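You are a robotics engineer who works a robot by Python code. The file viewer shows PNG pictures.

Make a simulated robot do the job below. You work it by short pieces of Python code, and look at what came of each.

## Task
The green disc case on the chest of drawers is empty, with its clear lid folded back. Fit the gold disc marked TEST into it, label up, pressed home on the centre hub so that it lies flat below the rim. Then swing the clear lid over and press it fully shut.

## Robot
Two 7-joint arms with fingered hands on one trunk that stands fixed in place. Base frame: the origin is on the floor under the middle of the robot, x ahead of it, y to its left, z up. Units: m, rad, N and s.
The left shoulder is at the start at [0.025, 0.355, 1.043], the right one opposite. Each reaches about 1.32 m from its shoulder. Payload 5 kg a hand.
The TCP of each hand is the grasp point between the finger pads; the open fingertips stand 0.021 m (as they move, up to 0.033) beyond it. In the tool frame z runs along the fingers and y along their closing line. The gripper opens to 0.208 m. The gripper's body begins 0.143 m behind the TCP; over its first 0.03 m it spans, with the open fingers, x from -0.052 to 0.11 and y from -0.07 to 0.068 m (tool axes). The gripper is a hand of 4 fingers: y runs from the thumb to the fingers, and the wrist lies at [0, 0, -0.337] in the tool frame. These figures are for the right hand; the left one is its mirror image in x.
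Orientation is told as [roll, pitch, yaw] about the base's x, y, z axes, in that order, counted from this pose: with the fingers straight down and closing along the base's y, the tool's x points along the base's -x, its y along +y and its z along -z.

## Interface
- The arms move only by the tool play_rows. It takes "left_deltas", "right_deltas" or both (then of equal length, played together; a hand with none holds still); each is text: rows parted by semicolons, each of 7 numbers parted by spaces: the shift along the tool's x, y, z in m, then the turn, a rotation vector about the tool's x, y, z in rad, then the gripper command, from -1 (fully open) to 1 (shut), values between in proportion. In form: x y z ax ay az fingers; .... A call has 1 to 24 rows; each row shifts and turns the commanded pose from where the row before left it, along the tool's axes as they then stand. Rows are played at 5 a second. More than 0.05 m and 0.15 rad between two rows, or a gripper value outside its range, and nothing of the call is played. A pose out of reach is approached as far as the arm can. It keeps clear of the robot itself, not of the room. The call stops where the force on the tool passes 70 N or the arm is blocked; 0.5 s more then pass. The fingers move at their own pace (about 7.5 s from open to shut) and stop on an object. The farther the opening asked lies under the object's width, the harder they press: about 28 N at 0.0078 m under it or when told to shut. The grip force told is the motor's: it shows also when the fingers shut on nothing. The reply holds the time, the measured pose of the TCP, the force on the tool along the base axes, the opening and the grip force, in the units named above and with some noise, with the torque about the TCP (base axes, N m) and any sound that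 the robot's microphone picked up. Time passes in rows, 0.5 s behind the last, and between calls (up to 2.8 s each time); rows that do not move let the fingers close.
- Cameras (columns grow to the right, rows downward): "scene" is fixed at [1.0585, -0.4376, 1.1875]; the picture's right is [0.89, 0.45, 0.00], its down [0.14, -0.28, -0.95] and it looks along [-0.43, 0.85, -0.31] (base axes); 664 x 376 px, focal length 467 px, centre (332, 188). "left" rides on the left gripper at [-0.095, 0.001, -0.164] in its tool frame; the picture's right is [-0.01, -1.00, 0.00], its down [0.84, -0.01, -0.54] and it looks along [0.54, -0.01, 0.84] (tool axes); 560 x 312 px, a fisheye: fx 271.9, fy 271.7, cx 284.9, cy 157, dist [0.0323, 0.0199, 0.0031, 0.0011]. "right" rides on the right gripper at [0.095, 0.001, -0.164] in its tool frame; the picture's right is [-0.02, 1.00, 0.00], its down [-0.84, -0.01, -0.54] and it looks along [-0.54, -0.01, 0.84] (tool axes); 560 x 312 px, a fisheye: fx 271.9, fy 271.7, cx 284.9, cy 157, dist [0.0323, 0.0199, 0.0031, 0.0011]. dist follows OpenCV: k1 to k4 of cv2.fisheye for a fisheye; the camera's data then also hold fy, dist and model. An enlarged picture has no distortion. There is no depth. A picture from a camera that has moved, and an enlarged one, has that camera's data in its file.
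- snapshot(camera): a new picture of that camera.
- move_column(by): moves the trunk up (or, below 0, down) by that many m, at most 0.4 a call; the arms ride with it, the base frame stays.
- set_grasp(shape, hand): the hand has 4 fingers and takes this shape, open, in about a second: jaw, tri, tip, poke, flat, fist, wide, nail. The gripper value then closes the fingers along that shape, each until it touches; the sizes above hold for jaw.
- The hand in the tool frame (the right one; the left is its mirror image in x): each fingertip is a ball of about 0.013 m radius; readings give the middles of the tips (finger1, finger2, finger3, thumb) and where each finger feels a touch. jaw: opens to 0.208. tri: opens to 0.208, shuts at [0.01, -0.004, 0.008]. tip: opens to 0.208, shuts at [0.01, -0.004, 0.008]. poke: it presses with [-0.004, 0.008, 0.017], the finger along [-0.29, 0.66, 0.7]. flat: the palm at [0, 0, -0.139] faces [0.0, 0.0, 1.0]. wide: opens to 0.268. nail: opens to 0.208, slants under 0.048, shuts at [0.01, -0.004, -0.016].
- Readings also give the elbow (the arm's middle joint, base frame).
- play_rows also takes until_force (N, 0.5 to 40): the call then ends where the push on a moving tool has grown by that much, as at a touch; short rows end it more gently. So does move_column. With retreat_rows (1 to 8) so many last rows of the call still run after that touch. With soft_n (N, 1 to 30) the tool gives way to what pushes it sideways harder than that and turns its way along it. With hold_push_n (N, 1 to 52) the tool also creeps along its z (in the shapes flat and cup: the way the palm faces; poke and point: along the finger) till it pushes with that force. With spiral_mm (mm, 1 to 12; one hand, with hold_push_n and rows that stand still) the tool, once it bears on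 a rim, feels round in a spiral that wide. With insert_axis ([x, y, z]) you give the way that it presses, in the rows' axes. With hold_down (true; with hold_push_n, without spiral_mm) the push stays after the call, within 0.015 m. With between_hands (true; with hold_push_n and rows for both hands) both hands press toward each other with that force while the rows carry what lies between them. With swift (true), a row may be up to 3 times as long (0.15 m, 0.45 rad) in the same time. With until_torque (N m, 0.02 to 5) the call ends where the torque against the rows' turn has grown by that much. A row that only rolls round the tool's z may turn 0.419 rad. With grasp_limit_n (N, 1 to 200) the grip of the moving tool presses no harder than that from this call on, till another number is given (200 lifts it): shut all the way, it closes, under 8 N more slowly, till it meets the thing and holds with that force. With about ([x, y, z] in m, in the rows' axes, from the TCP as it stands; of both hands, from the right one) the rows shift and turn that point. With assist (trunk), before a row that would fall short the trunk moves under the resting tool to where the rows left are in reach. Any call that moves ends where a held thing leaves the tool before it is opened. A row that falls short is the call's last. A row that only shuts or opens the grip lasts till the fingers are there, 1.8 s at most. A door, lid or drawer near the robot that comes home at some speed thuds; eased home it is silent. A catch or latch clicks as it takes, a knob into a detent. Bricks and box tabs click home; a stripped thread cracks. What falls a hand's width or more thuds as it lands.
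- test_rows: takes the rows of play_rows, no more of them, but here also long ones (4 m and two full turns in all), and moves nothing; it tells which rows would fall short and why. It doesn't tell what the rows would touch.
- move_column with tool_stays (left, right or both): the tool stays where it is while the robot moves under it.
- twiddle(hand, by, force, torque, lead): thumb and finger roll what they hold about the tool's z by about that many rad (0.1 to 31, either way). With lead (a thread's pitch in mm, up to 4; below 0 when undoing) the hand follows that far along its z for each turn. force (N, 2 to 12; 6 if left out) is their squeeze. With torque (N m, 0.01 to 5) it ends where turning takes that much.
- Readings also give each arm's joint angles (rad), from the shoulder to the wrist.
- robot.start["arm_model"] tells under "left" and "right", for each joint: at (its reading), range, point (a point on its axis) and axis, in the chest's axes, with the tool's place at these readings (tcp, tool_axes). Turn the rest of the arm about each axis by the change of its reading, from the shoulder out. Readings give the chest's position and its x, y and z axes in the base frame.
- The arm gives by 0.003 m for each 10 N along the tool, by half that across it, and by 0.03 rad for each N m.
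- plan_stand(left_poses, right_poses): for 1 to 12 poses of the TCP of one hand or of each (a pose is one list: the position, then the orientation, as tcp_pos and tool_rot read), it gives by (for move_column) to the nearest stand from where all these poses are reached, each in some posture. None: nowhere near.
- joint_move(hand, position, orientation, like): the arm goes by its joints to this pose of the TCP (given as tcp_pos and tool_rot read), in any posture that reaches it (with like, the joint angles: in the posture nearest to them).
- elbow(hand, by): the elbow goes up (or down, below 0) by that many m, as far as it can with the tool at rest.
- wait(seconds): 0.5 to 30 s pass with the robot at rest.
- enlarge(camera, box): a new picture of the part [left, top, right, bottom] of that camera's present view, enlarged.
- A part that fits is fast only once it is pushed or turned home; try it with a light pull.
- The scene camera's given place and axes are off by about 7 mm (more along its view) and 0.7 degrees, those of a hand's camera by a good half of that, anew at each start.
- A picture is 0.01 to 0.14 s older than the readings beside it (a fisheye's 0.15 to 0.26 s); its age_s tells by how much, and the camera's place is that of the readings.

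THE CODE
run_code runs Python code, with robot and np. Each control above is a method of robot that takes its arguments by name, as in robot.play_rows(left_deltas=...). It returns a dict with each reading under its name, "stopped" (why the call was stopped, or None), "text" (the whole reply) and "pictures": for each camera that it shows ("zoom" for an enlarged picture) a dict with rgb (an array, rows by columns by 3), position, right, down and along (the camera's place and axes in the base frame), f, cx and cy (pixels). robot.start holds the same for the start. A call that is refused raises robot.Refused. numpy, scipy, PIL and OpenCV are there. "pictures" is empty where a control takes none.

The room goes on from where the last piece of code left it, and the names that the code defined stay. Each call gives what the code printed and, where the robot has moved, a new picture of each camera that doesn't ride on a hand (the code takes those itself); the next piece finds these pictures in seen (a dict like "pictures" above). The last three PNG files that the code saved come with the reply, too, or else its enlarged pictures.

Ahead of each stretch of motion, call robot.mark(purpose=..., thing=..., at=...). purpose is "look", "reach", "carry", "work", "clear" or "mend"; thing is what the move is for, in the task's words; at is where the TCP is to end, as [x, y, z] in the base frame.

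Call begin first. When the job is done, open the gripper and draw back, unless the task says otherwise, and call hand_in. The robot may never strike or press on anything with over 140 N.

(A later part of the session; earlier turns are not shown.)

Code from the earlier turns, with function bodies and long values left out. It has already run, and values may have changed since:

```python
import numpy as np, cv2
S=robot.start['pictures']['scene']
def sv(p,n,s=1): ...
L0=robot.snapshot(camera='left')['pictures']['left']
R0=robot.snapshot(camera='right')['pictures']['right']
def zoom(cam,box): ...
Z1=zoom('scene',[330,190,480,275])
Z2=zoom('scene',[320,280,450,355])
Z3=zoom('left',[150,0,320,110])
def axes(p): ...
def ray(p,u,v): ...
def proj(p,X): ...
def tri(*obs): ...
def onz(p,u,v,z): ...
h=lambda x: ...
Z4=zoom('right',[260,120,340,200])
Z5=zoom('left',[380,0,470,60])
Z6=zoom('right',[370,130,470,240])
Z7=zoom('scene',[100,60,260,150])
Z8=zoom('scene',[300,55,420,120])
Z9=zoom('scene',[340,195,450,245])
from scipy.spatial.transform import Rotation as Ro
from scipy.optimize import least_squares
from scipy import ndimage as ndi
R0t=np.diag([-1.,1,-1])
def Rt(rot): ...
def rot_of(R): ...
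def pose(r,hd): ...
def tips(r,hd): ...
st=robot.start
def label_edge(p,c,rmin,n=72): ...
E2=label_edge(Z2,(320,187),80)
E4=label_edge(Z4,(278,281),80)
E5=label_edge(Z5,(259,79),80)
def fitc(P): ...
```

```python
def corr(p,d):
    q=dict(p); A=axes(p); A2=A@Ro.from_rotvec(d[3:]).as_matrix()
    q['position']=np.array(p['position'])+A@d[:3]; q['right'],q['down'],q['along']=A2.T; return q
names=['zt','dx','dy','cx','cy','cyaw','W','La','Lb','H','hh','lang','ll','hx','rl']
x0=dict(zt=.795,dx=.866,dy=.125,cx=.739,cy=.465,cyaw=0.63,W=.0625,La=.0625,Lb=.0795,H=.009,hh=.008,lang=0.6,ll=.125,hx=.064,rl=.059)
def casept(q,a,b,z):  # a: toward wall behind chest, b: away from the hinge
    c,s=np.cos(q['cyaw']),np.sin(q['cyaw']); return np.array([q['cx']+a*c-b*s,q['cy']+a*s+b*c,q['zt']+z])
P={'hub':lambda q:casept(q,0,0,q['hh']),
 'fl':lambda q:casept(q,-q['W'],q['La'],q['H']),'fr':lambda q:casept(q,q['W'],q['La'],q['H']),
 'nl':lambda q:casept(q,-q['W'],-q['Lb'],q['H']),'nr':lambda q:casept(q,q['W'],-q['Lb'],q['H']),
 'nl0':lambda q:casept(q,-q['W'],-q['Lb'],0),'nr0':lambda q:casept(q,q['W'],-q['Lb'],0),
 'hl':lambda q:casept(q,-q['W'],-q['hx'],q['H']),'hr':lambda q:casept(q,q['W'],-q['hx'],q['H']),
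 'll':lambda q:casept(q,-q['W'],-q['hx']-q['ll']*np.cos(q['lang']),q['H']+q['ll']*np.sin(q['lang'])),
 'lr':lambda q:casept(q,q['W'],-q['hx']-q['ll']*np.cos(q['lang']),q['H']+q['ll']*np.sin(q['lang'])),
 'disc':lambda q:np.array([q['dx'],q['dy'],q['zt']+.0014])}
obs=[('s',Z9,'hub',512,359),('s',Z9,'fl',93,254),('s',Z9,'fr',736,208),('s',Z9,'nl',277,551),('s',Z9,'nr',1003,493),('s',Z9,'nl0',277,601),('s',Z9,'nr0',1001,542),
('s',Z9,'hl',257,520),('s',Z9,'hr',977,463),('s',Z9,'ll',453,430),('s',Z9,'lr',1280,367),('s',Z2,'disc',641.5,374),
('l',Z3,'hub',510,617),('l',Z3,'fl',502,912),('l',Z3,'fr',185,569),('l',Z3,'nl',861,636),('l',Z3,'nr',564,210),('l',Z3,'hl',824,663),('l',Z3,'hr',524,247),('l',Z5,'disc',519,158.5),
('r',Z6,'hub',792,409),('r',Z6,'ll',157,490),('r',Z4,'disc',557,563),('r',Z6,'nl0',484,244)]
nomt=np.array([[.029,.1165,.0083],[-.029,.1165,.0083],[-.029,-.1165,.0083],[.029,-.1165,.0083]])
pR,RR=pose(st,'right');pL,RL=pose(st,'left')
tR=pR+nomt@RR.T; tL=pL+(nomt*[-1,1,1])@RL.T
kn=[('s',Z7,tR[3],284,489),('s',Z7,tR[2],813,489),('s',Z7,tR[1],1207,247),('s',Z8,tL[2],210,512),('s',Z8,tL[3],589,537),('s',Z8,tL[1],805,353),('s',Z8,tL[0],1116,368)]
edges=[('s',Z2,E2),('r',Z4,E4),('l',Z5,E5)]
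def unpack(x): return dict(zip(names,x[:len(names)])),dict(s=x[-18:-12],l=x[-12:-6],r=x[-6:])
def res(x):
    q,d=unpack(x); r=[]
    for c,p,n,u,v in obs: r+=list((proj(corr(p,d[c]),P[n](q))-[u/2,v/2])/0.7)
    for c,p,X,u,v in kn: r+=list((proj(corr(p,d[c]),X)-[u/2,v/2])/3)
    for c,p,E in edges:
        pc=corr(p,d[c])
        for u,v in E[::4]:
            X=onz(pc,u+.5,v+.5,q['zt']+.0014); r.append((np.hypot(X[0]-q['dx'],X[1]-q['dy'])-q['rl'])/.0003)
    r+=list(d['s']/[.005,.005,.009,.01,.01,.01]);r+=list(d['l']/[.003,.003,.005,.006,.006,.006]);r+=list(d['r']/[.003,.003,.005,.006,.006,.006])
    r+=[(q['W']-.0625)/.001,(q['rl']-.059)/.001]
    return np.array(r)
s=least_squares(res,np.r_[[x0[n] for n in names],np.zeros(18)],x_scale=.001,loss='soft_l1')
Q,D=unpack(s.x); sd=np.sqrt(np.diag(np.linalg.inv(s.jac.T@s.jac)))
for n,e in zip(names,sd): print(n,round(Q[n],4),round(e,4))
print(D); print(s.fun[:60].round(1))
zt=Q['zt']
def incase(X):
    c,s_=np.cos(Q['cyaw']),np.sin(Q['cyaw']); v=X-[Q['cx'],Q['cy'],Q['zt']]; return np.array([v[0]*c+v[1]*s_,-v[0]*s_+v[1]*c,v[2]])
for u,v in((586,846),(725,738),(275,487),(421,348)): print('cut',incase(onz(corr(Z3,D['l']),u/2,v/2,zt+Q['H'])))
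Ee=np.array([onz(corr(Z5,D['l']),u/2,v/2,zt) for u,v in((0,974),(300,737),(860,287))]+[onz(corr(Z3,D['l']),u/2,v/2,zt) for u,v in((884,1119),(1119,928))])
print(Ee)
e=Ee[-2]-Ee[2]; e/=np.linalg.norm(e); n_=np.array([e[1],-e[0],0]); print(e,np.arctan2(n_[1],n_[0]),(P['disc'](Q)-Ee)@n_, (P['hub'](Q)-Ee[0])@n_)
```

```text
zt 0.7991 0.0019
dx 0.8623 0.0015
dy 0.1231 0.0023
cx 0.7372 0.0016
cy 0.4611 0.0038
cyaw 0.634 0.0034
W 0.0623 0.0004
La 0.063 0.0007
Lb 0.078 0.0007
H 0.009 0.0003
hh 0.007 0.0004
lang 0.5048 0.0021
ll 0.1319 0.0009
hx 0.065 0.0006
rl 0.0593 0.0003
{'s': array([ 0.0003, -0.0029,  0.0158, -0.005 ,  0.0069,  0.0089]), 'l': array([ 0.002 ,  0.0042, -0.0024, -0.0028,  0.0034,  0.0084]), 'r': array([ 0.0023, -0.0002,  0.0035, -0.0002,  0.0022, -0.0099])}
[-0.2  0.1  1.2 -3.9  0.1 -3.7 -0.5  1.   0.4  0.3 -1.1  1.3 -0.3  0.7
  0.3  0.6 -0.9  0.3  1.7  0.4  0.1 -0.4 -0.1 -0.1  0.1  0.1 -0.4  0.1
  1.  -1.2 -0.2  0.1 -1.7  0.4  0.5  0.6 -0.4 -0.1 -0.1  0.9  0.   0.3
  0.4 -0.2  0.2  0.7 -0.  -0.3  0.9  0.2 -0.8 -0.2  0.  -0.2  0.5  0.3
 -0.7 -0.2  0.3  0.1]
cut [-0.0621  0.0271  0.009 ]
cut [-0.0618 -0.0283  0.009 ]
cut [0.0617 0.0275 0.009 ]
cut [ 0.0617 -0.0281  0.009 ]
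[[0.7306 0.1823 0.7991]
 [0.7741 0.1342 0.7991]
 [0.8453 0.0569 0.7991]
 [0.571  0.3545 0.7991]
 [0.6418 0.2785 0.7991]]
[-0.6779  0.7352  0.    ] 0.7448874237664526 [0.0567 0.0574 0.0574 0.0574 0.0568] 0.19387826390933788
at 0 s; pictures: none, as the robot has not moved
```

```python
from scipy.spatial.transform import Slerp
last=st
PP=np.array([-0.029,0,0.0083])   # middle between the tip balls of the left thumb and first finger
def Ry(a): return Ro.from_rotvec([0,a,0]).as_matrix()
def Rx(a): return Ro.from_rotvec([a,0,0]).as_matrix()
def gv(w): return float(np.clip(1-2*w/0.208,-1,1))
def rows_from(p,R,seq):
    out=[]
    for p2,R2,w in seq:
        d=R.T@(p2-p); a=Ro.from_matrix(R.T@R2).as_rotvec()
        out.append(' '.join('%.5f'%v for v in [*d,*a,gv(w)])); p,R=p2,R2
    return '; '.join(out)
def ease(t): return t*t*(3-2*t)
def bez(pts,t):
    pts=[np.array(p,float) for p in pts]
    while len(pts)>1: pts=[a+(b-a)*t for a,b in zip(pts,pts[1:])]
    return pts[0]
def curve(pts,Ra,Rb,w,n,ez=ease):
    sl=Slerp([0,1],Ro.from_matrix([Ra,Rb]))
    return [(bez(pts,ez(i/n)),sl(ez(i/n)).as_matrix(),w) for i in range(1,n+1)]
def show(r,hd='left'):
    print('\n'.join(l for l in r['text'].split('\n') if not l.startswith(('right_' if hd=='left' else 'left_','chest axes','trunk'))))
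up=np.array([0,0,1.])
ey=0.745; nI=np.array([np.cos(ey),np.sin(ey),0]); eE=np.array([-np.sin(ey),np.cos(ey),0])
dc=P['disc'](Q)
Rs=Rt([0,0,ey])@Ry(0.10); Rg=Rt([0,0,ey])
hov=dc+0.016*nI+up*(0.013+0.025)-Rs@PP
grip=dc-0.070*nI+up*0.002-Rg@PP
Rp=Rt([0,0,Q['cyaw']-np.pi/2])@Ry(0.12); plc=casept(Q,0,0.022,0.02)-Rp@PP
print(hov,grip,plc)
t=robot.test_rows(left_deltas=rows_from(pL,RL,[(hov,Rs,.066),(grip,Rg,.135),(grip+up*.12,Rg,.11),(plc+up*.1,Rp,.11),(plc,Rp,.11)])); print(t['text'])
for nm,u,v,z in(('spindle',823,368,.812),('red corner',903,445,.809),('red corner2',971,503,.809),('blue corner',853,547,.809),('blue corner2',941,646,.809),('vhs',988,685,.825),('vhs2',841,726,.825)):
    X=onz(corr(S,D['s']),u/2,v/2,z); print(nm,X,incase(X),(X-dc)@nI,(X-dc)@eE)
```

```text
[0.8535 0.1149 0.8497] [0.7896 0.056  0.8108] [0.7077 0.5013 0.8308]
every row is in reach
left fingertips at the last pose, as now bent (base frame): [[0.818, 0.549, 0.819], [0.784, 0.595, 0.826], [0.595, 0.456, 0.826], [0.629, 0.41, 0.819]]
spindle [0.7278 0.7039 0.812 ] [0.1362 0.2012 0.0129] 0.29490630079601693 0.518184281034182
red corner [0.8772 0.4952 0.809 ] [ 0.133  -0.0555  0.0099] 0.2632545871958344 0.26345702951284017
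red corner2 [0.9626 0.385  0.809 ] [ 0.1364 -0.1949  0.0099] 0.2512387967633477 0.12453619684024296
blue corner [0.8882 0.2596 0.809 ] [ 0.0023 -0.2518  0.0099] 0.11157301612125688 0.08282009942343178
blue corner2 [0.979  0.1498 0.809 ] [ 0.0104 -0.3941  0.0099] 0.10388706853889801 -0.05946155412208555
vhs [1.0155 0.0965 0.825 ] [ 0.0082 -0.4586  0.0259] 0.09456881619012675 -0.12334780324587839
vhs2 [0.945  0.0213 0.825 ] [-0.0932 -0.4774  0.0259] -0.008290594665137343 -0.1308504330399875
at 0 s; pictures: scene
```

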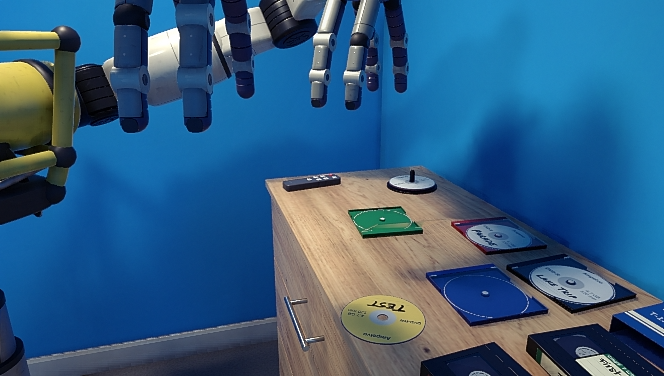

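```python
robot.mark(purpose='reach',thing='gold disc marked TEST',at=[float(v) for v in hov])
sl=curve([pL,[0.85,0.125,1.03],hov],RL,Rs,0.060,24)
sr=curve([pR,[0.63,-0.11,1.12]],RR,Rt([0,0,0.85]),0.208,14); sr+=[sr[-1]]*10
last=r1=robot.play_rows(left_deltas=rows_from(pL,RL,sl),right_deltas=rows_from(pR,RR,sr))
print(last['text']); print(last['pictures'].keys())
L1=robot.snapshot(camera='left')['pictures']['left']; R1=robot.snapshot(camera='right')['pictures']['right']
ZL1=zoom('left',[160,20,410,270])
print({k:v for k,v in ZL1.items() if k!='rgb'})
sv(L1,'l.png',2);sv(R1,'r.png',2);sv(ZL1,'a.png',2)
```

```text
t: 5.2
left_tcp_pos: [0.8523, 0.1168, 0.8495]
left_tool_rot: [0.004, 0.097, 0.744]
left_force: [-0.5, -0.6, -0.7]
left_moment: [0.04, -0.03, 0.0]
left_opening: 0.0613
left_gripper_force: 0.2
left_shape: jaw
left_fingertips: [[-0.0282, 0.0421, 0.0081], [0.029, 0.0414, 0.008], [0.0284, -0.0426, 0.0082], [-0.0291, -0.0432, 0.0081]]
left_joint angles: [1.887, 0.222, -1.847, 1.018, -1.119, 1.562, -0.077]
left_elbow: [0.513, 0.4338, 1.1811]
right_tcp_pos: [0.6314, -0.1106, 1.1202]
right_tool_rot: [0.001, -0.003, 0.848]
right_force: [0.6, 1.4, 0.1]
right_moment: [-0.02, -0.01, -0.04]
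right_opening: 0.2079
right_gripper_force: 0.1
right_shape: jaw
right_fingertips: [[0.0294, 0.1166, 0.0091], [-0.029, 0.116, 0.0088], [-0.029, -0.1159, 0.0089], [0.0291, -0.1166, 0.008]]
right_joint angles: [2.196, 0.387, -1.58, 1.489, 2.122, -1.822, -1.248]
right_elbow: [0.4254, -0.5142, 1.319]
left joints allow a turn about the tool's z of: [2.967, -3.316]
right joints allow a turn about the tool's z of: [4.712, -1.745]
trunk travel left (down, up): [-0.422, 0.199]
chest position: [0.0045, 0.0002, 1.0432]
chest axes: [[0.9998, 0.0, -0.0193], [0.0, 1.0, 0.0], [0.0193, 0.0, 0.9998]]
dict_keys([])
{'position': array([0.9333, 0.1919, 1.0028]), 'right': array([ 0.6867, -0.7269, -0.0055]), 'down': array([-0.5692, -0.5423,  0.618 ]), 'along': array([-0.4522, -0.4213, -0.7861]), 'f': 524.9, 'cx': 279.6, 'cy': 310.1, 'age_s': 0.191}
at 5 s; pictures: scene, l.png, r.png, a.png
```

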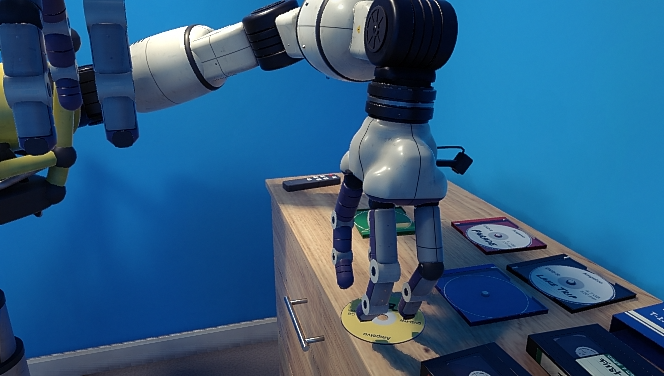

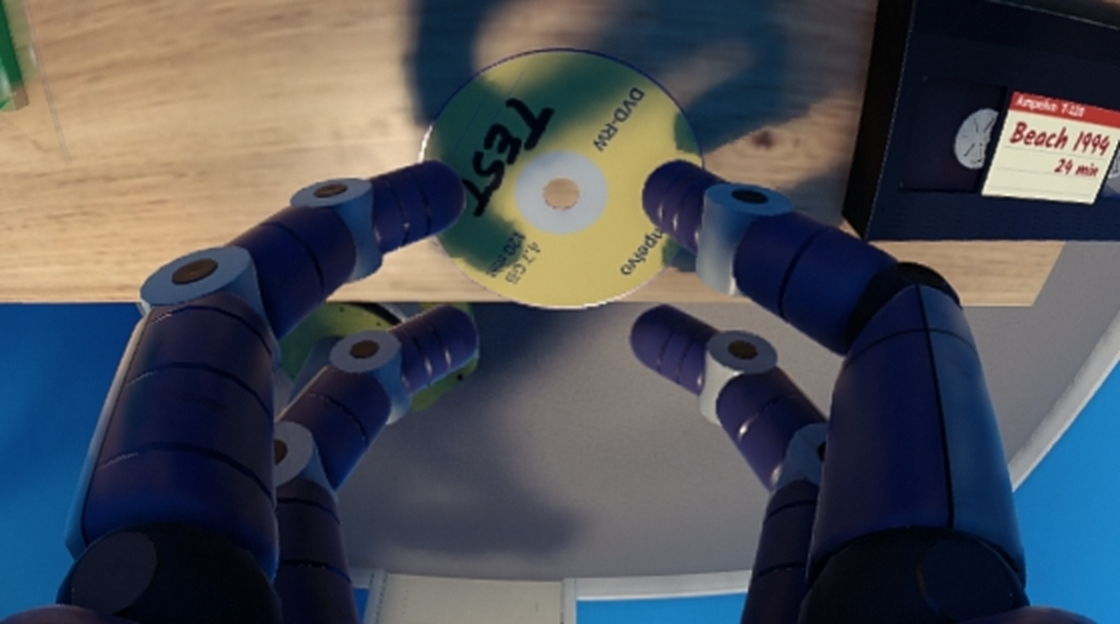

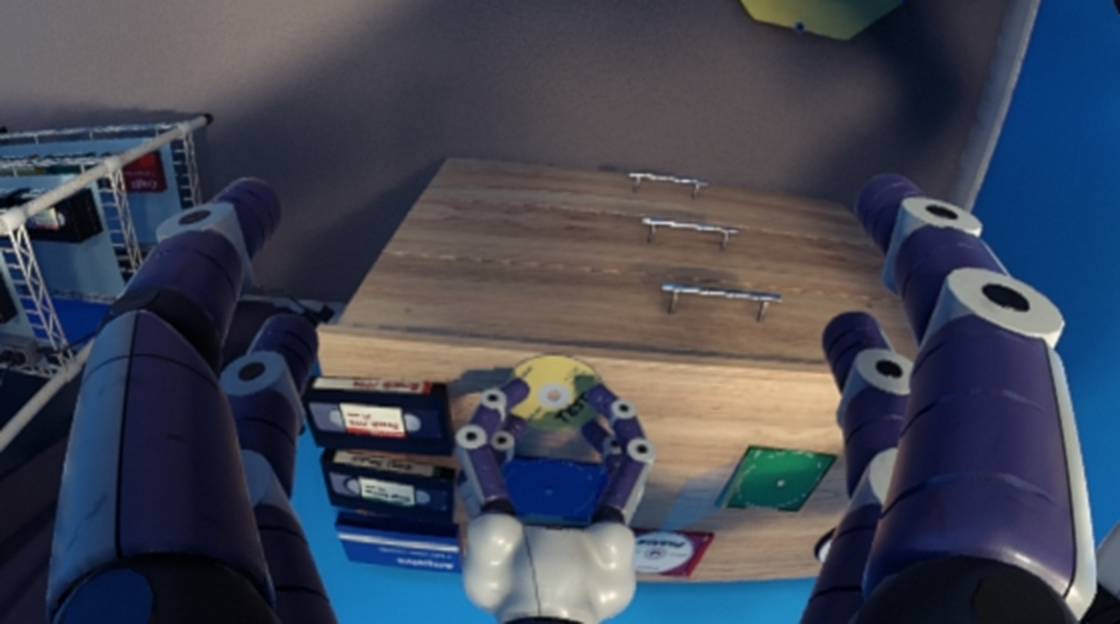

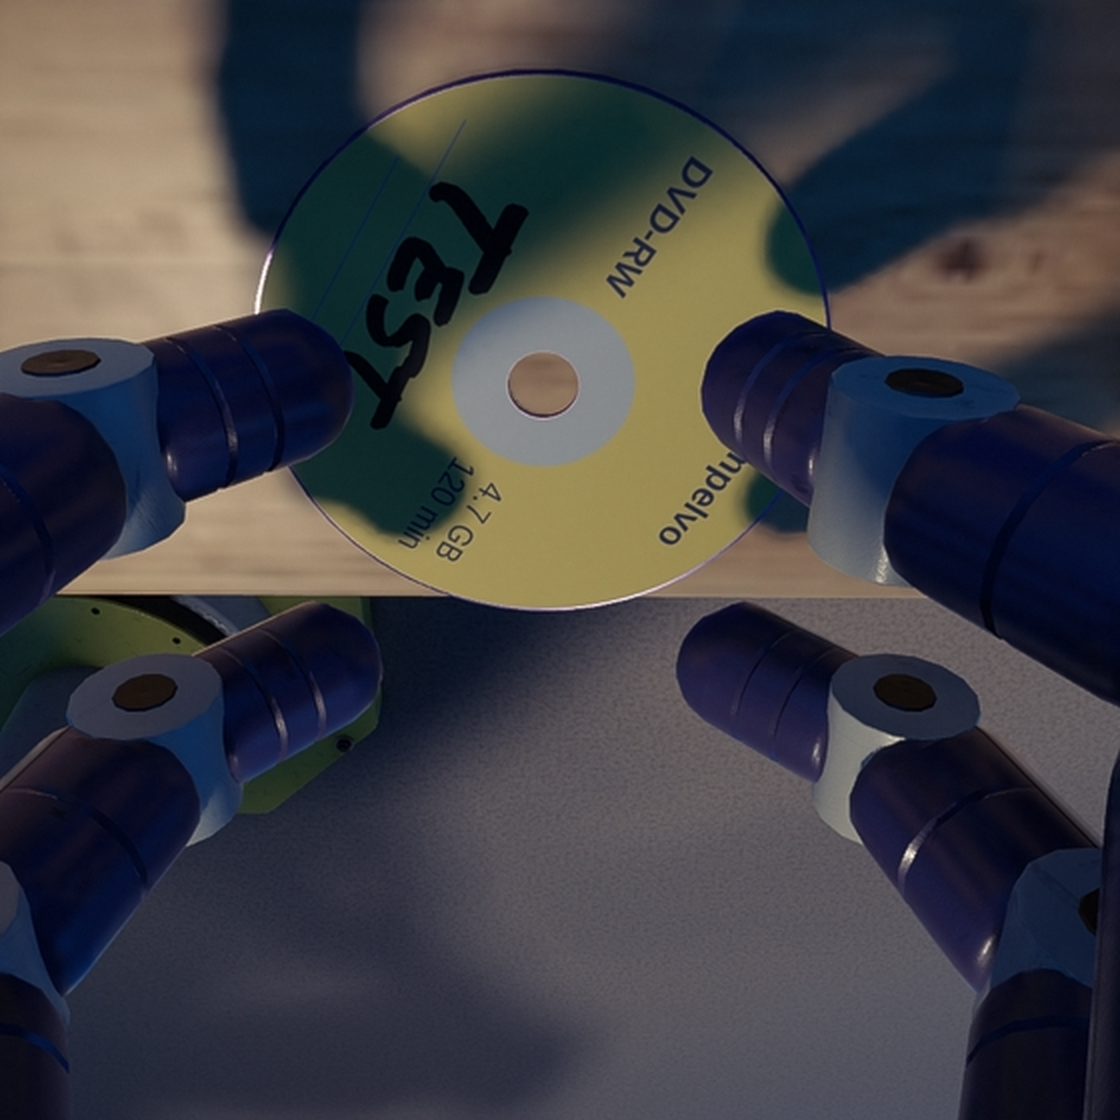

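```python
ZR1=zoom('right',[230,160,330,260]); ZR2=zoom('right',[335,205,425,280]); ZS1=zoom('scene',[320,265,460,350])
sv(ZR1,'a.png',2);sv(ZR2,'b.png',2);sv(ZS1,'c.png',2)
print(onz(corr(ZL1,D['l']),543.5/2,384.5/2,zt+.0014),dc)
for t in tips(r1,'left'): print(t,proj(corr(ZL1,D['l']),t)*2,proj(corr(ZR1,D['r']),t)*2,proj(corr(ZS1,D['s']),t)*2)
```

```text
[0.8589 0.1233 0.8005] [0.8623 0.1231 0.8005]
[0.8439 0.1663 0.8389] [300.4746 385.2452] [725.1329 597.2699] [591.2879 106.3478]
[0.8024 0.1272 0.8445] [339.1126 656.4478] [756.4098 412.9819] [272.2986 128.6809]
[0.8597 0.0658 0.8439] [752.1788 654.5325] [336.8554 380.1702] [455.1918 406.5543]
[0.9023 0.1041 0.8384] [791.2957 382.8695] [323.6221 568.5843] [813.7112 376.8821]
at 5 s; pictures: a.png, b.png, c.png
```

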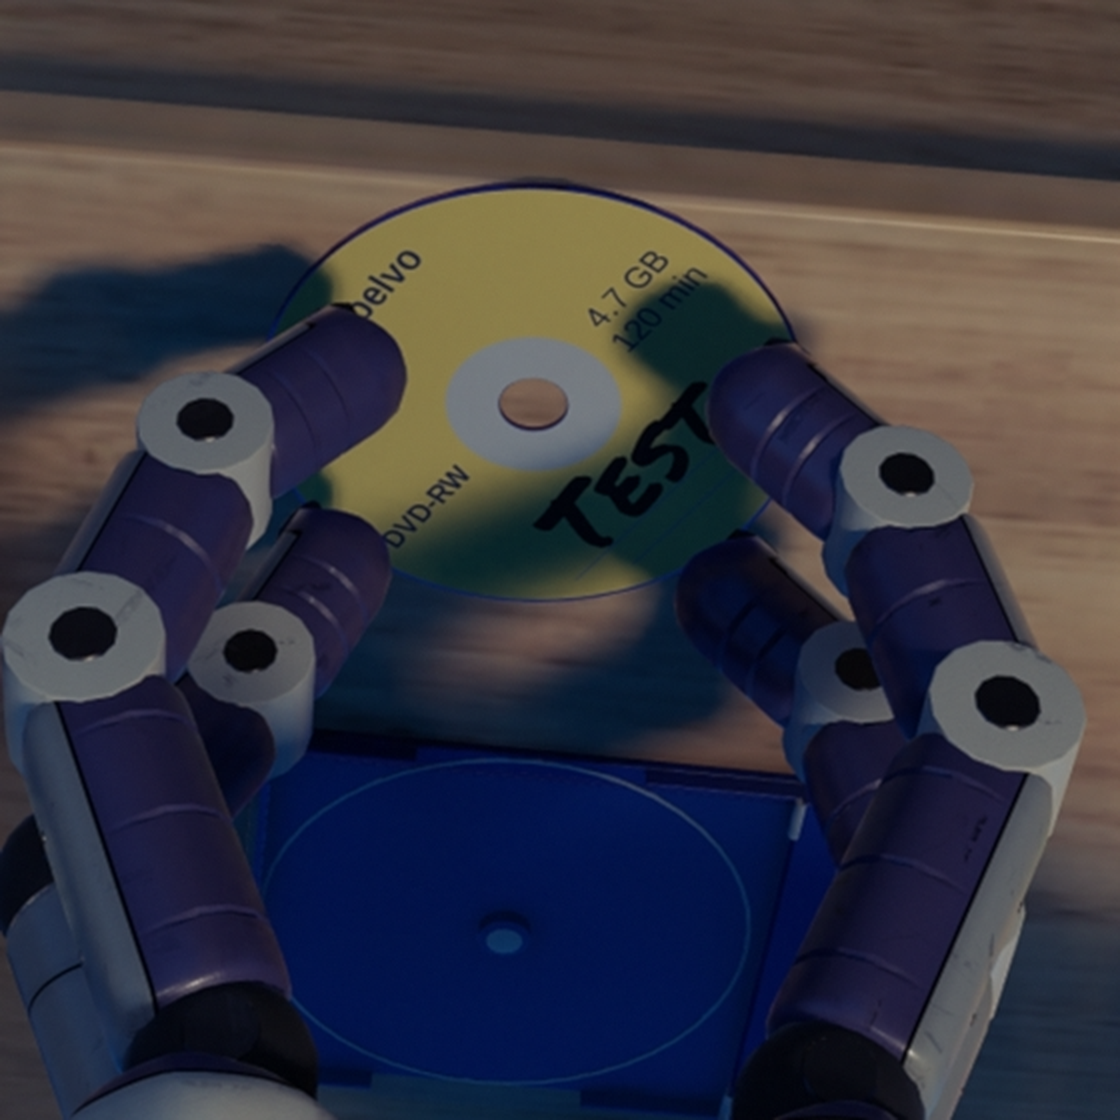

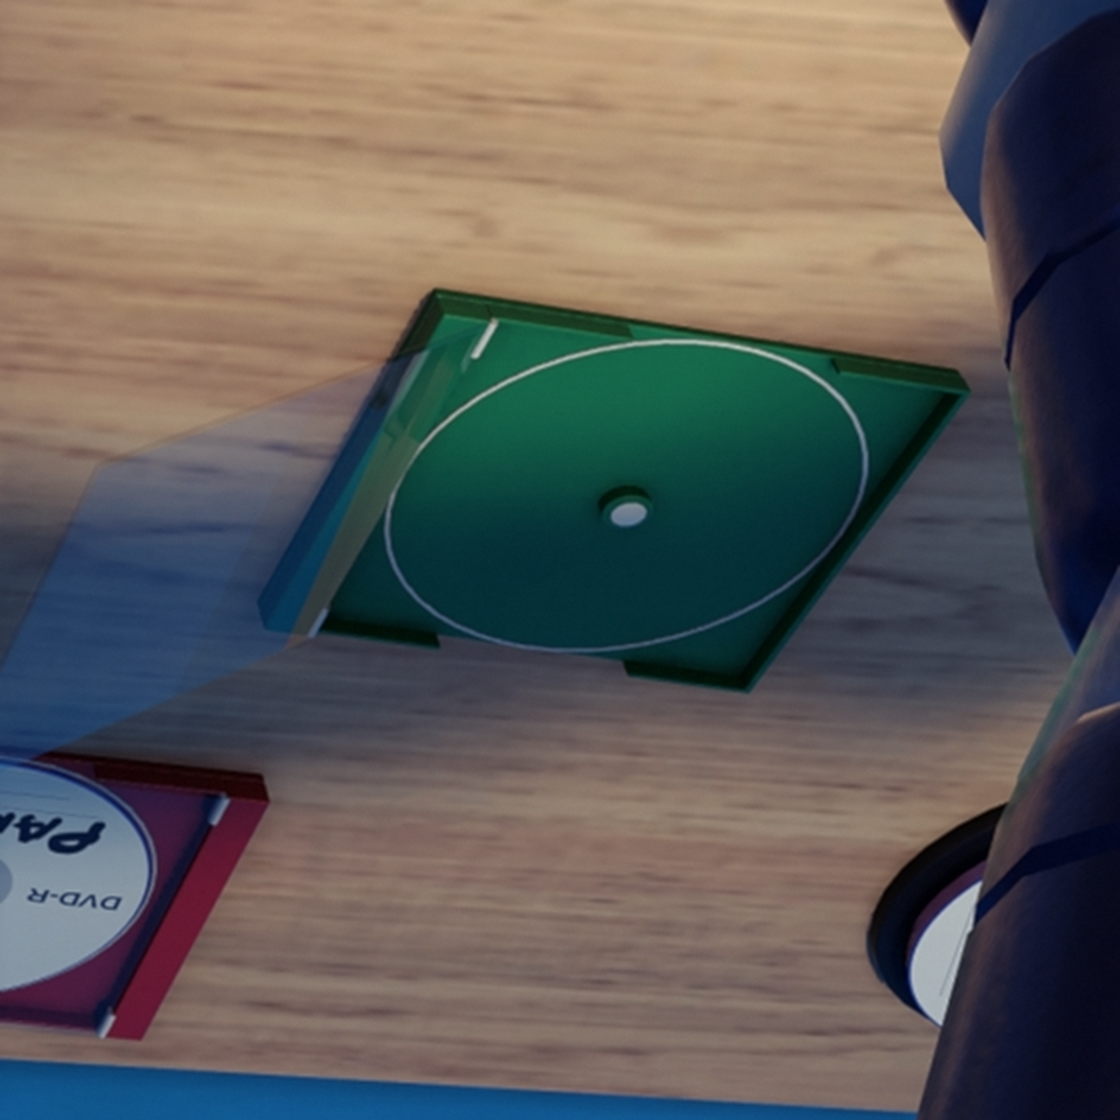

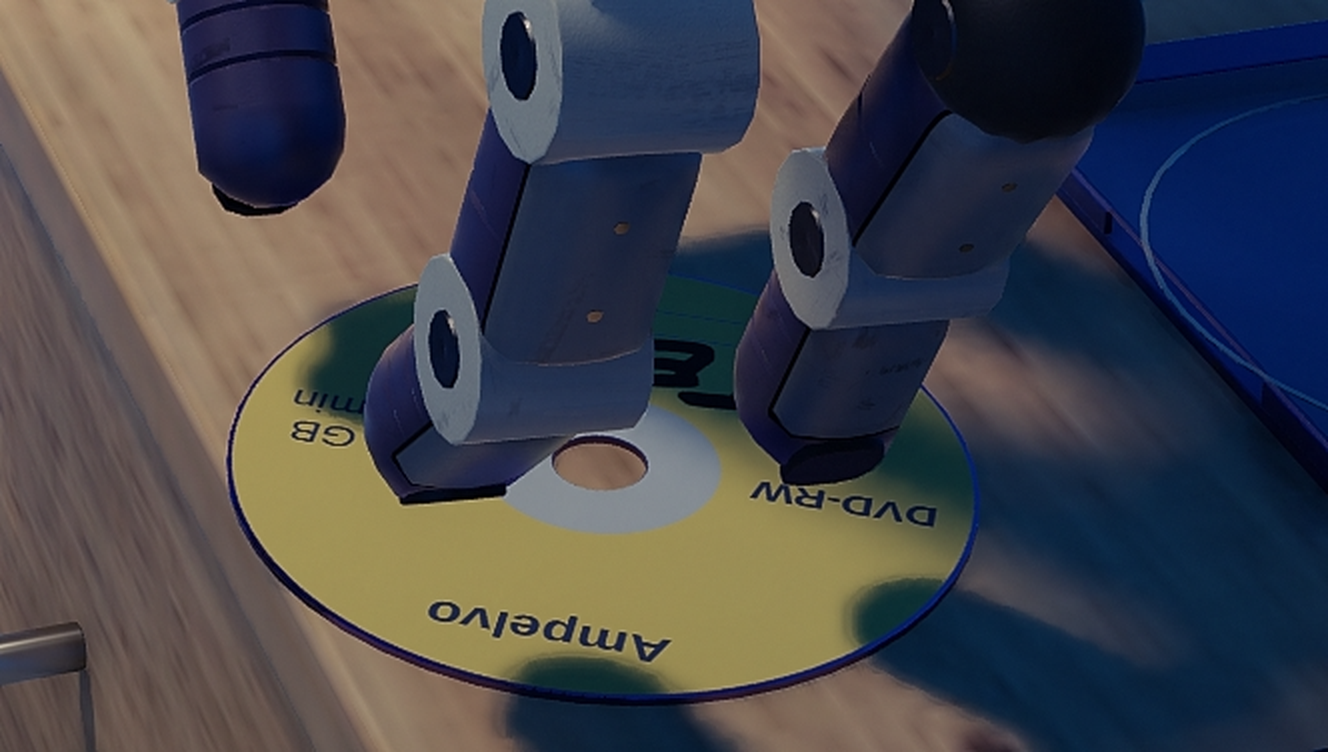

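```python
obs+=[('l',ZL1,'disc',543.5,384.5),('r',ZR1,'disc',533,404),('r',ZR2,'hub',629,514),('r',ZR2,'fl',970,391),('r',ZR2,'fr',750,692),('r',ZR2,'nl0',435,289),('r',ZR2,'ll',98,464),('r',ZR2,'nr',266,629)]
t1=tips(r1,'left')
kn+=[('l',ZL1,t1[0],278,383),('l',ZL1,t1[3],777,384),('l',ZL1,t1[1],315,668),('l',ZL1,t1[2],744,667),('s',ZS1,t1[1],268,132),('s',ZS1,t1[2],452,412),('s',ZS1,t1[3],820,383),('r',ZR1,t1[2],349,371),('r',ZR1,t1[1],766,402),('r',ZR1,t1[3],334,568),('r',ZR1,t1[0],733,594)]
s=least_squares(res,s.x,x_scale=.001,loss='soft_l1')
Q,D=unpack(s.x); sd=np.sqrt(np.diag(np.linalg.inv(s.jac.T@s.jac)))
print({n:(round(Q[n],4),round(e,4)) for n,e in zip(names,sd)}); print(D); print(s.fun[:2*len(obs)+2*len(kn)].round(1))
def intool(r,X,hd='left'):
    p,R=pose(r,hd); return R.T@(X-p)
def onx(r,p,u,v,x,hd='left'):
    o,d=ray(p,u,v); pp,R=pose(r,hd); o=R.T@(o-pp); d=R.T@d; return o+d*(x-o[0])/d[0]
a=corr(ZR1,D['r']);b=corr(ZS1,D['s']);c=corr(ZL1,D['l'])
for nm,o in(('f3 dip',((a,205,420),(b,445,348))),('f3 pip',((a,83,633),(b,519,56))),('th dip',((a,251,650),(b,806,238)))):
    X,e=tri(*[(p,u/2,v/2) for p,u,v in o]); print(nm,intool(r1,X),e)
for nm,u,v,x in(('f1 dip',60,362,-.044),('th dip',924,381,-.044),('f2 dip',144,691,.014),('f3 dip',905,691,.014)): print(nm,onx(r1,c,u/2,v/2,x))
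for nm,u,v,x in(('f2 dip',907,474,.044),('f2 pip',1008,702,.045),('f1 dip',862,668,-.014)): print(nm,onx(r1,a,u/2,v/2,x))
print('f1 pip',onx(r1,corr(L1,D['l']),195/2,271/2,-.045))
for nm,u,v,x in(('open f1 dip',191,210,-.044),('open f1 pip',131,290,-.045),('open th dip',916,210,-.044),('open f2 dip',247,361,.014),('open f3 dip',865,362,.014)): print(nm,onx(st,corr(L0,D['l']),u/2,v/2,x))
```

```text
{'zt': (np.float64(0.8012), np.float64(0.0005)), 'dx': (np.float64(0.8625), np.float64(0.0004)), 'dy': (np.float64(0.1211), np.float64(0.0004)), 'cx': (np.float64(0.7387), np.float64(0.0007)), 'cy': (np.float64(0.4568), np.float64(0.0008)), 'cyaw': (np.float64(0.6346), np.float64(0.0021)), 'W': (np.float64(0.062), np.float64(0.0001)), 'La': (np.float64(0.0629), np.float64(0.0004)), 'Lb': (np.float64(0.077), np.float64(0.0004)), 'H': (np.float64(0.0089), np.float64(0.0003)), 'hh': (np.float64(0.0073), np.float64(0.0004)), 'lang': (np.float64(0.5054), np.float64(0.0021)), 'll': (np.float64(0.1306), np.float64(0.0005)), 'hx': (np.float64(0.0641), np.float64(0.0005)), 'rl': (np.float64(0.059), np.float64(0.0001))}
{'s': array([-0.0007, -0.003 ,  0.0174, -0.0048,  0.0078,  0.0093]), 'l': array([ 0.006 ,  0.0046, -0.0012,  0.0006,  0.002 ,  0.009 ]), 'r': array([ 0.0028, -0.001 ,  0.004 , -0.0023, -0.0017, -0.0064])}
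[ 0.1 -0.3  0.7 -3.  -0.3 -3.1 -0.3  1.4  0.4  0.4 -0.9  1.6 -0.3  0.6
  0.5  1.1 -0.8  0.4  2.2  0.7 -0.  -0.4 -0.3 -0.1  0.4 -0.3 -0.1  0.4
  0.9 -1.1 -0.5 -0.  -2.7  0.3  0.3  0.5 -1.2 -0.2 -0.1  0.6  0.4 -1.4
  1.  -1.2  0.2  0.8  0.1 -2.1  1.3  0.3 -0.5  0.1 -0.3  0.1  0.1  2.9
 -0.9  2.3 -0.2 -1.5 -0.5  0.8  0.3 -1.1  0.5  0.2 -0.8 -0.1 -0.  -0.2
  0.6  0.3 -0.4 -0.1  0.3  0.1 -0.2 -0.2 -0.1  0.4 -0.9 -0.3  0.8 -1.6
 -1.4 -1.8  1.1  0.1  1.1 -0.1 -0.4 -0.3 -0.3  1.4  0.1  1.5  0.1 -0.1
  0.5  0.2]
f3 dip [ 0.0428 -0.0674 -0.0185] [0.0001, 0.0001]
f3 pip [ 0.044  -0.0816 -0.0706] [0.0001, 0.0001]
th dip [-0.0157 -0.0571 -0.0252] [0.0001, 0.0001]
f1 dip [-0.044   0.062  -0.0265]
th dip [-0.044  -0.0546 -0.0325]
f2 dip [ 0.014   0.0635 -0.0235]
f3 dip [ 0.014  -0.0655 -0.0231]
f2 dip [ 0.044   0.0656 -0.0195]
f2 pip [ 0.045   0.0802 -0.0716]
f1 dip [-0.014   0.0656 -0.0199]
f1 pip [-0.045   0.0751 -0.0764]
open f1 dip [-0.044   0.104  -0.0368]
open f1 pip [-0.045   0.0867 -0.0851]
open th dip [-0.044  -0.1055 -0.0365]
open f2 dip [ 0.014   0.1055 -0.0324]
open f3 dip [ 0.014  -0.1083 -0.032 ]
at 5 s; pictures: none, as the robot has not moved
```

```python
zt=Q['zt']; dc=P['disc'](Q)
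p,R=pose(last,'left')
tgt=dc+0.016*nI+up*0.013-Rs@PP
robot.mark(purpose='reach',thing='gold disc marked TEST',at=[float(v) for v in tgt])
dz=np.cumsum([.004,.005,.004,.003,.002]+[.001]*8)
seq=[(np.r_[p[:2]+(tgt-p)[:2]*min(1,d/.016),p[2]-d],Rs,.060) for d in dz]
last=r2=robot.play_rows(left_deltas=rows_from(p,R,seq),until_force=3)
show(last); print(tips(last,'left'))
ZL2=zoom('left',[160,20,410,270]);ZS2=zoom('scene',[320,275,460,355]);ZR3=zoom('right',[240,165,320,245])
sv(ZL2,'a.png',2);sv(ZS2,'b.png',2);sv(ZR3,'c.png',2)
```

```text
t: 8.1
left_tcp_pos: [0.8534, 0.1123, 0.8282]
left_tool_rot: [-0.003, 0.098, 0.742]
left_force: [0.0, -0.3, 2.6]
left_moment: [0.11, 0.01, -0.01]
left_opening: 0.0611
left_gripper_force: 0.2
left_shape: jaw
left_fingertips: [[-0.0282, 0.0421, 0.0081], [0.029, 0.0414, 0.008], [0.0284, -0.0426, 0.0082], [-0.0291, -0.0432, 0.0081]]
left_touch: [[-0.0368, 0.0405, 0.0238], -, -, -]
left_joint angles: [1.866, 0.225, -1.85, 1.031, -1.133, 1.534, -0.072]
left_elbow: [0.5113, 0.4314, 1.1691]
left joints allow a turn about the tool's z of: [2.967, -3.316]
chest position: [0.0044, 0.0002, 1.0432]
stopped in row 12 (left hand): the force on the tool changed by as much as was asked; the commanded pose now lies on the row's line, as far along as the tool got
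[[0.8451 0.1617 0.8173]
 [0.8036 0.1228 0.823 ]
 [0.8608 0.0612 0.8229]
 [0.9034 0.0995 0.8174]]
at 8 s; pictures: scene, a.png, b.png, c.png
```

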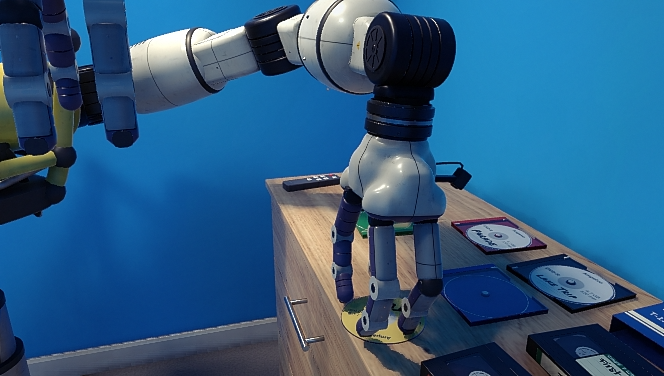

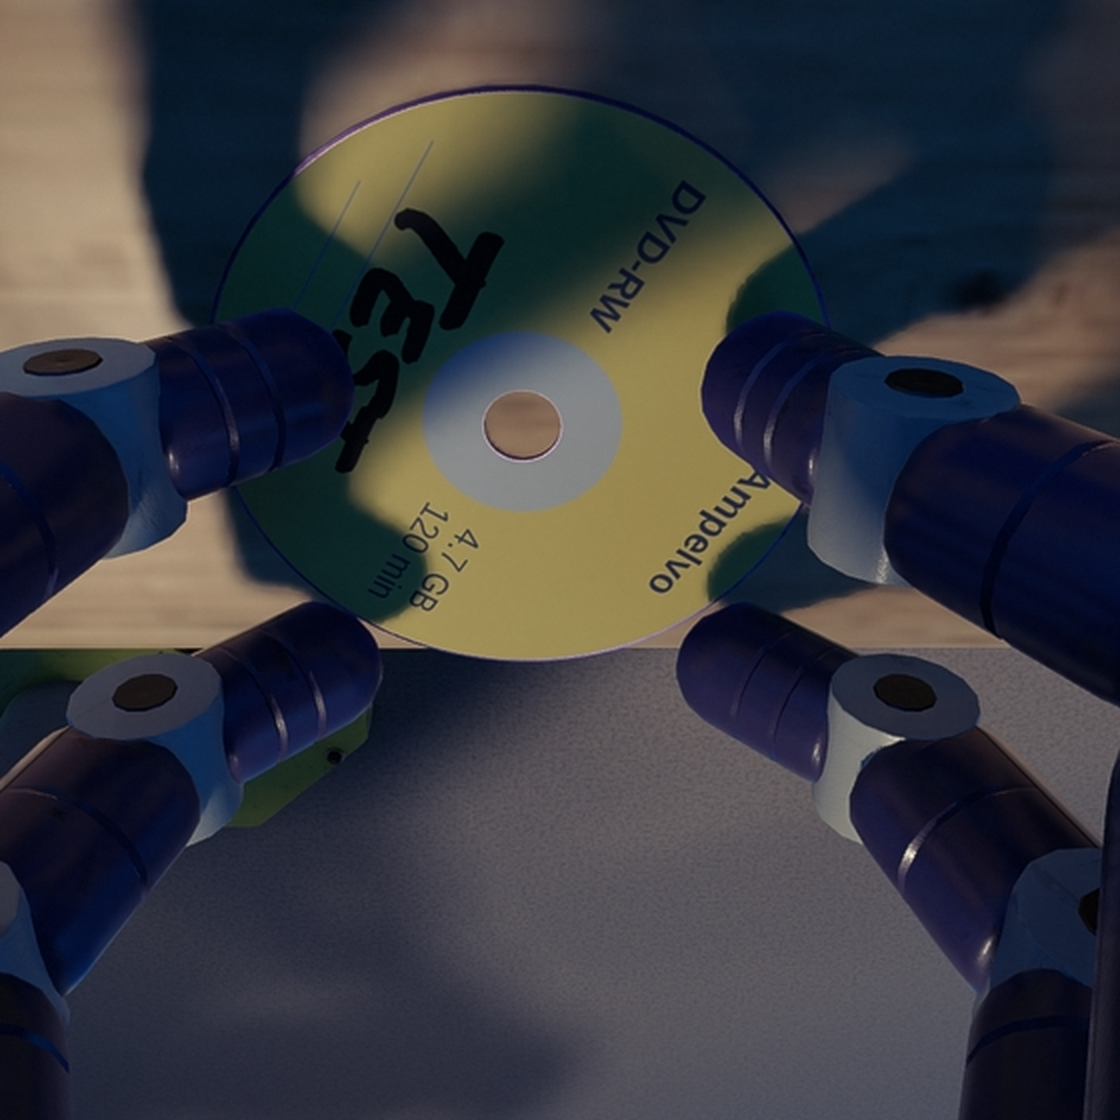

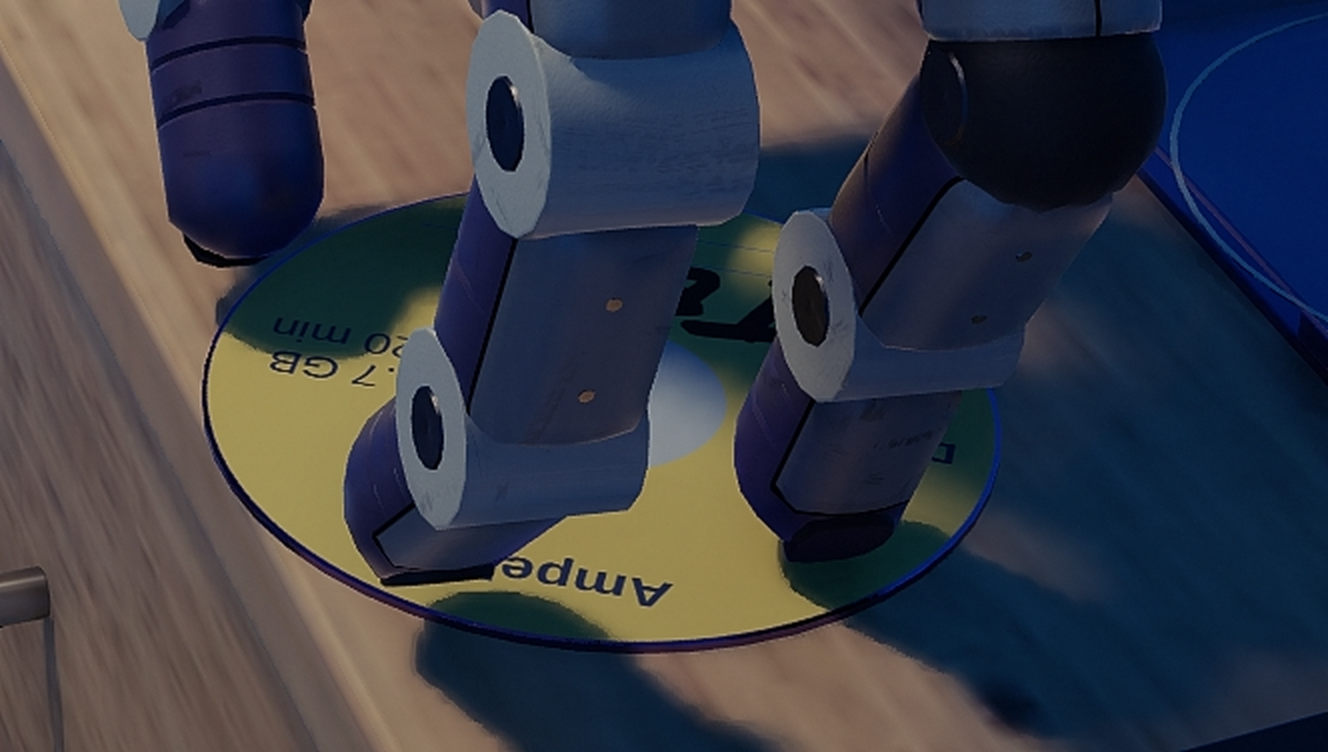

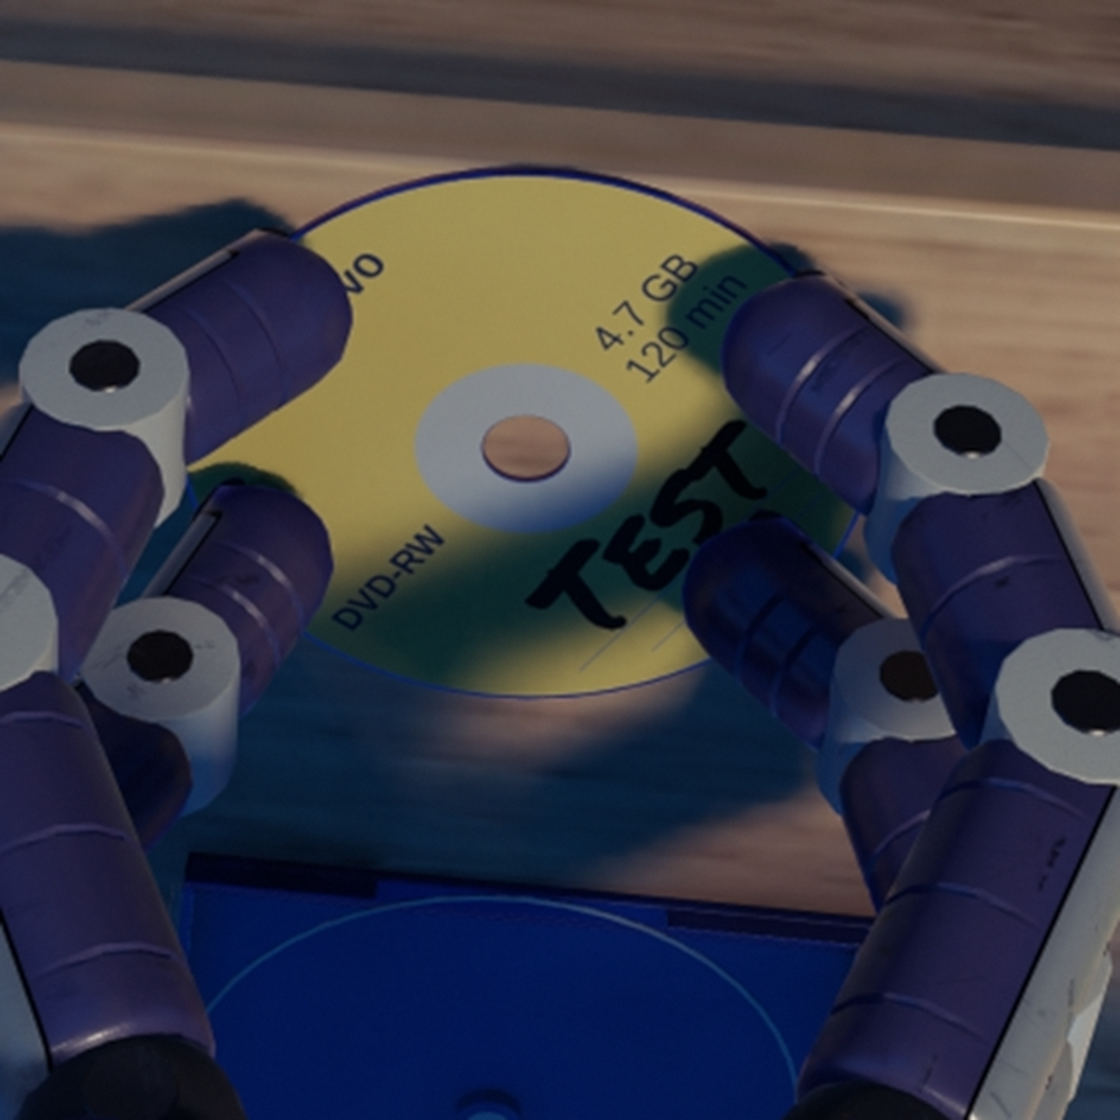

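```python
obs+=[('l',ZL2,'disc',522.5,425)]
res0=res
def res1(x): return np.r_[res0(x),(x[0]-0.7999)/0.0001]
s=least_squares(res1,s.x,x_scale=.001,loss='soft_l1'); Q,D=unpack(s.x); zt=Q['zt']; dc=P['disc'](Q)
print({n:round(float(Q[n]),4) for n in names})
c=corr(ZL2,D['l'])
d2=onz(c,522.5/2,425/2,zt+.0012); e1=onz(c,20/2,648.5/2,zt); e2=onz(c,1000/2,649.5/2,zt)
print(d2,(d2-e1)@nI,(d2-e2)@nI); edge_n=(e1@nI+e2@nI)/2
p,R=pose(last,'left'); R2=R@Rx(-0.008)
dist=0.044
robot.mark(purpose='work',thing='gold disc marked TEST',at=[float(v) for v in p-dist*nI])
seq=[(p-dist*nI*ease(i/14),R2,.060) for i in range(0,15)]
last=r3=robot.play_rows(left_deltas=rows_from(p,R,seq),hold_push_n=3.5)
show(last); print(tips(last,'left'))
ZL3=zoom('left',[160,20,410,270]);ZS3=zoom('scene',[275,280,415,360]);ZR4=zoom('right',[235,150,325,240])
sv(ZL3,'a.png',2);sv(ZS3,'b.png',2);sv(ZR4,'c.png',2)
```

```text
{'zt': 0.8, 'dx': 0.8624, 'dy': 0.1213, 'cx': 0.7384, 'cy': 0.4576, 'cyaw': 0.6348, 'W': 0.0622, 'La': 0.0631, 'Lb': 0.0771, 'H': 0.0089, 'hh': 0.0073, 'lang': 0.5061, 'll': 0.131, 'hx': 0.0643, 'rl': 0.0591}
[0.8623 0.1212 0.8012] 0.05706422666477048 0.057776858674533534
t: 11.6
left_tcp_pos: [0.8217, 0.0822, 0.8266]
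left_tool_rot: [0.005, 0.1, 0.744]
left_force: [0.2, 1.0, 3.1]
left_moment: [0.09, -0.11, 0.01]
left_opening: 0.0601
left_gripper_force: 0.0
left_shape: jaw
left_fingertips: [[-0.0289, 0.0429, 0.0081], [0.0289, 0.0431, 0.0092], [0.0284, -0.0426, 0.0082], [-0.0299, -0.0419, 0.008]]
left_touch: [[-0.0376, 0.0422, 0.0226], -, -, [-0.037, -0.0458, 0.0227]]
left_joint angles: [1.878, 0.225, -1.841, 1.126, -1.129, 1.517, 0.017]
left_elbow: [0.5124, 0.4319, 1.1776]
left joints allow a turn about the tool's z of: [2.967, -3.316]
chest position: [0.0043, 0.0002, 1.0432]
[[0.8132 0.1327 0.8159]
 [0.7707 0.0939 0.8205]
 [0.8291 0.0312 0.8211]
 [0.8713 0.071  0.8154]]
at 12 s; pictures: scene, a.png, b.png, c.png
```

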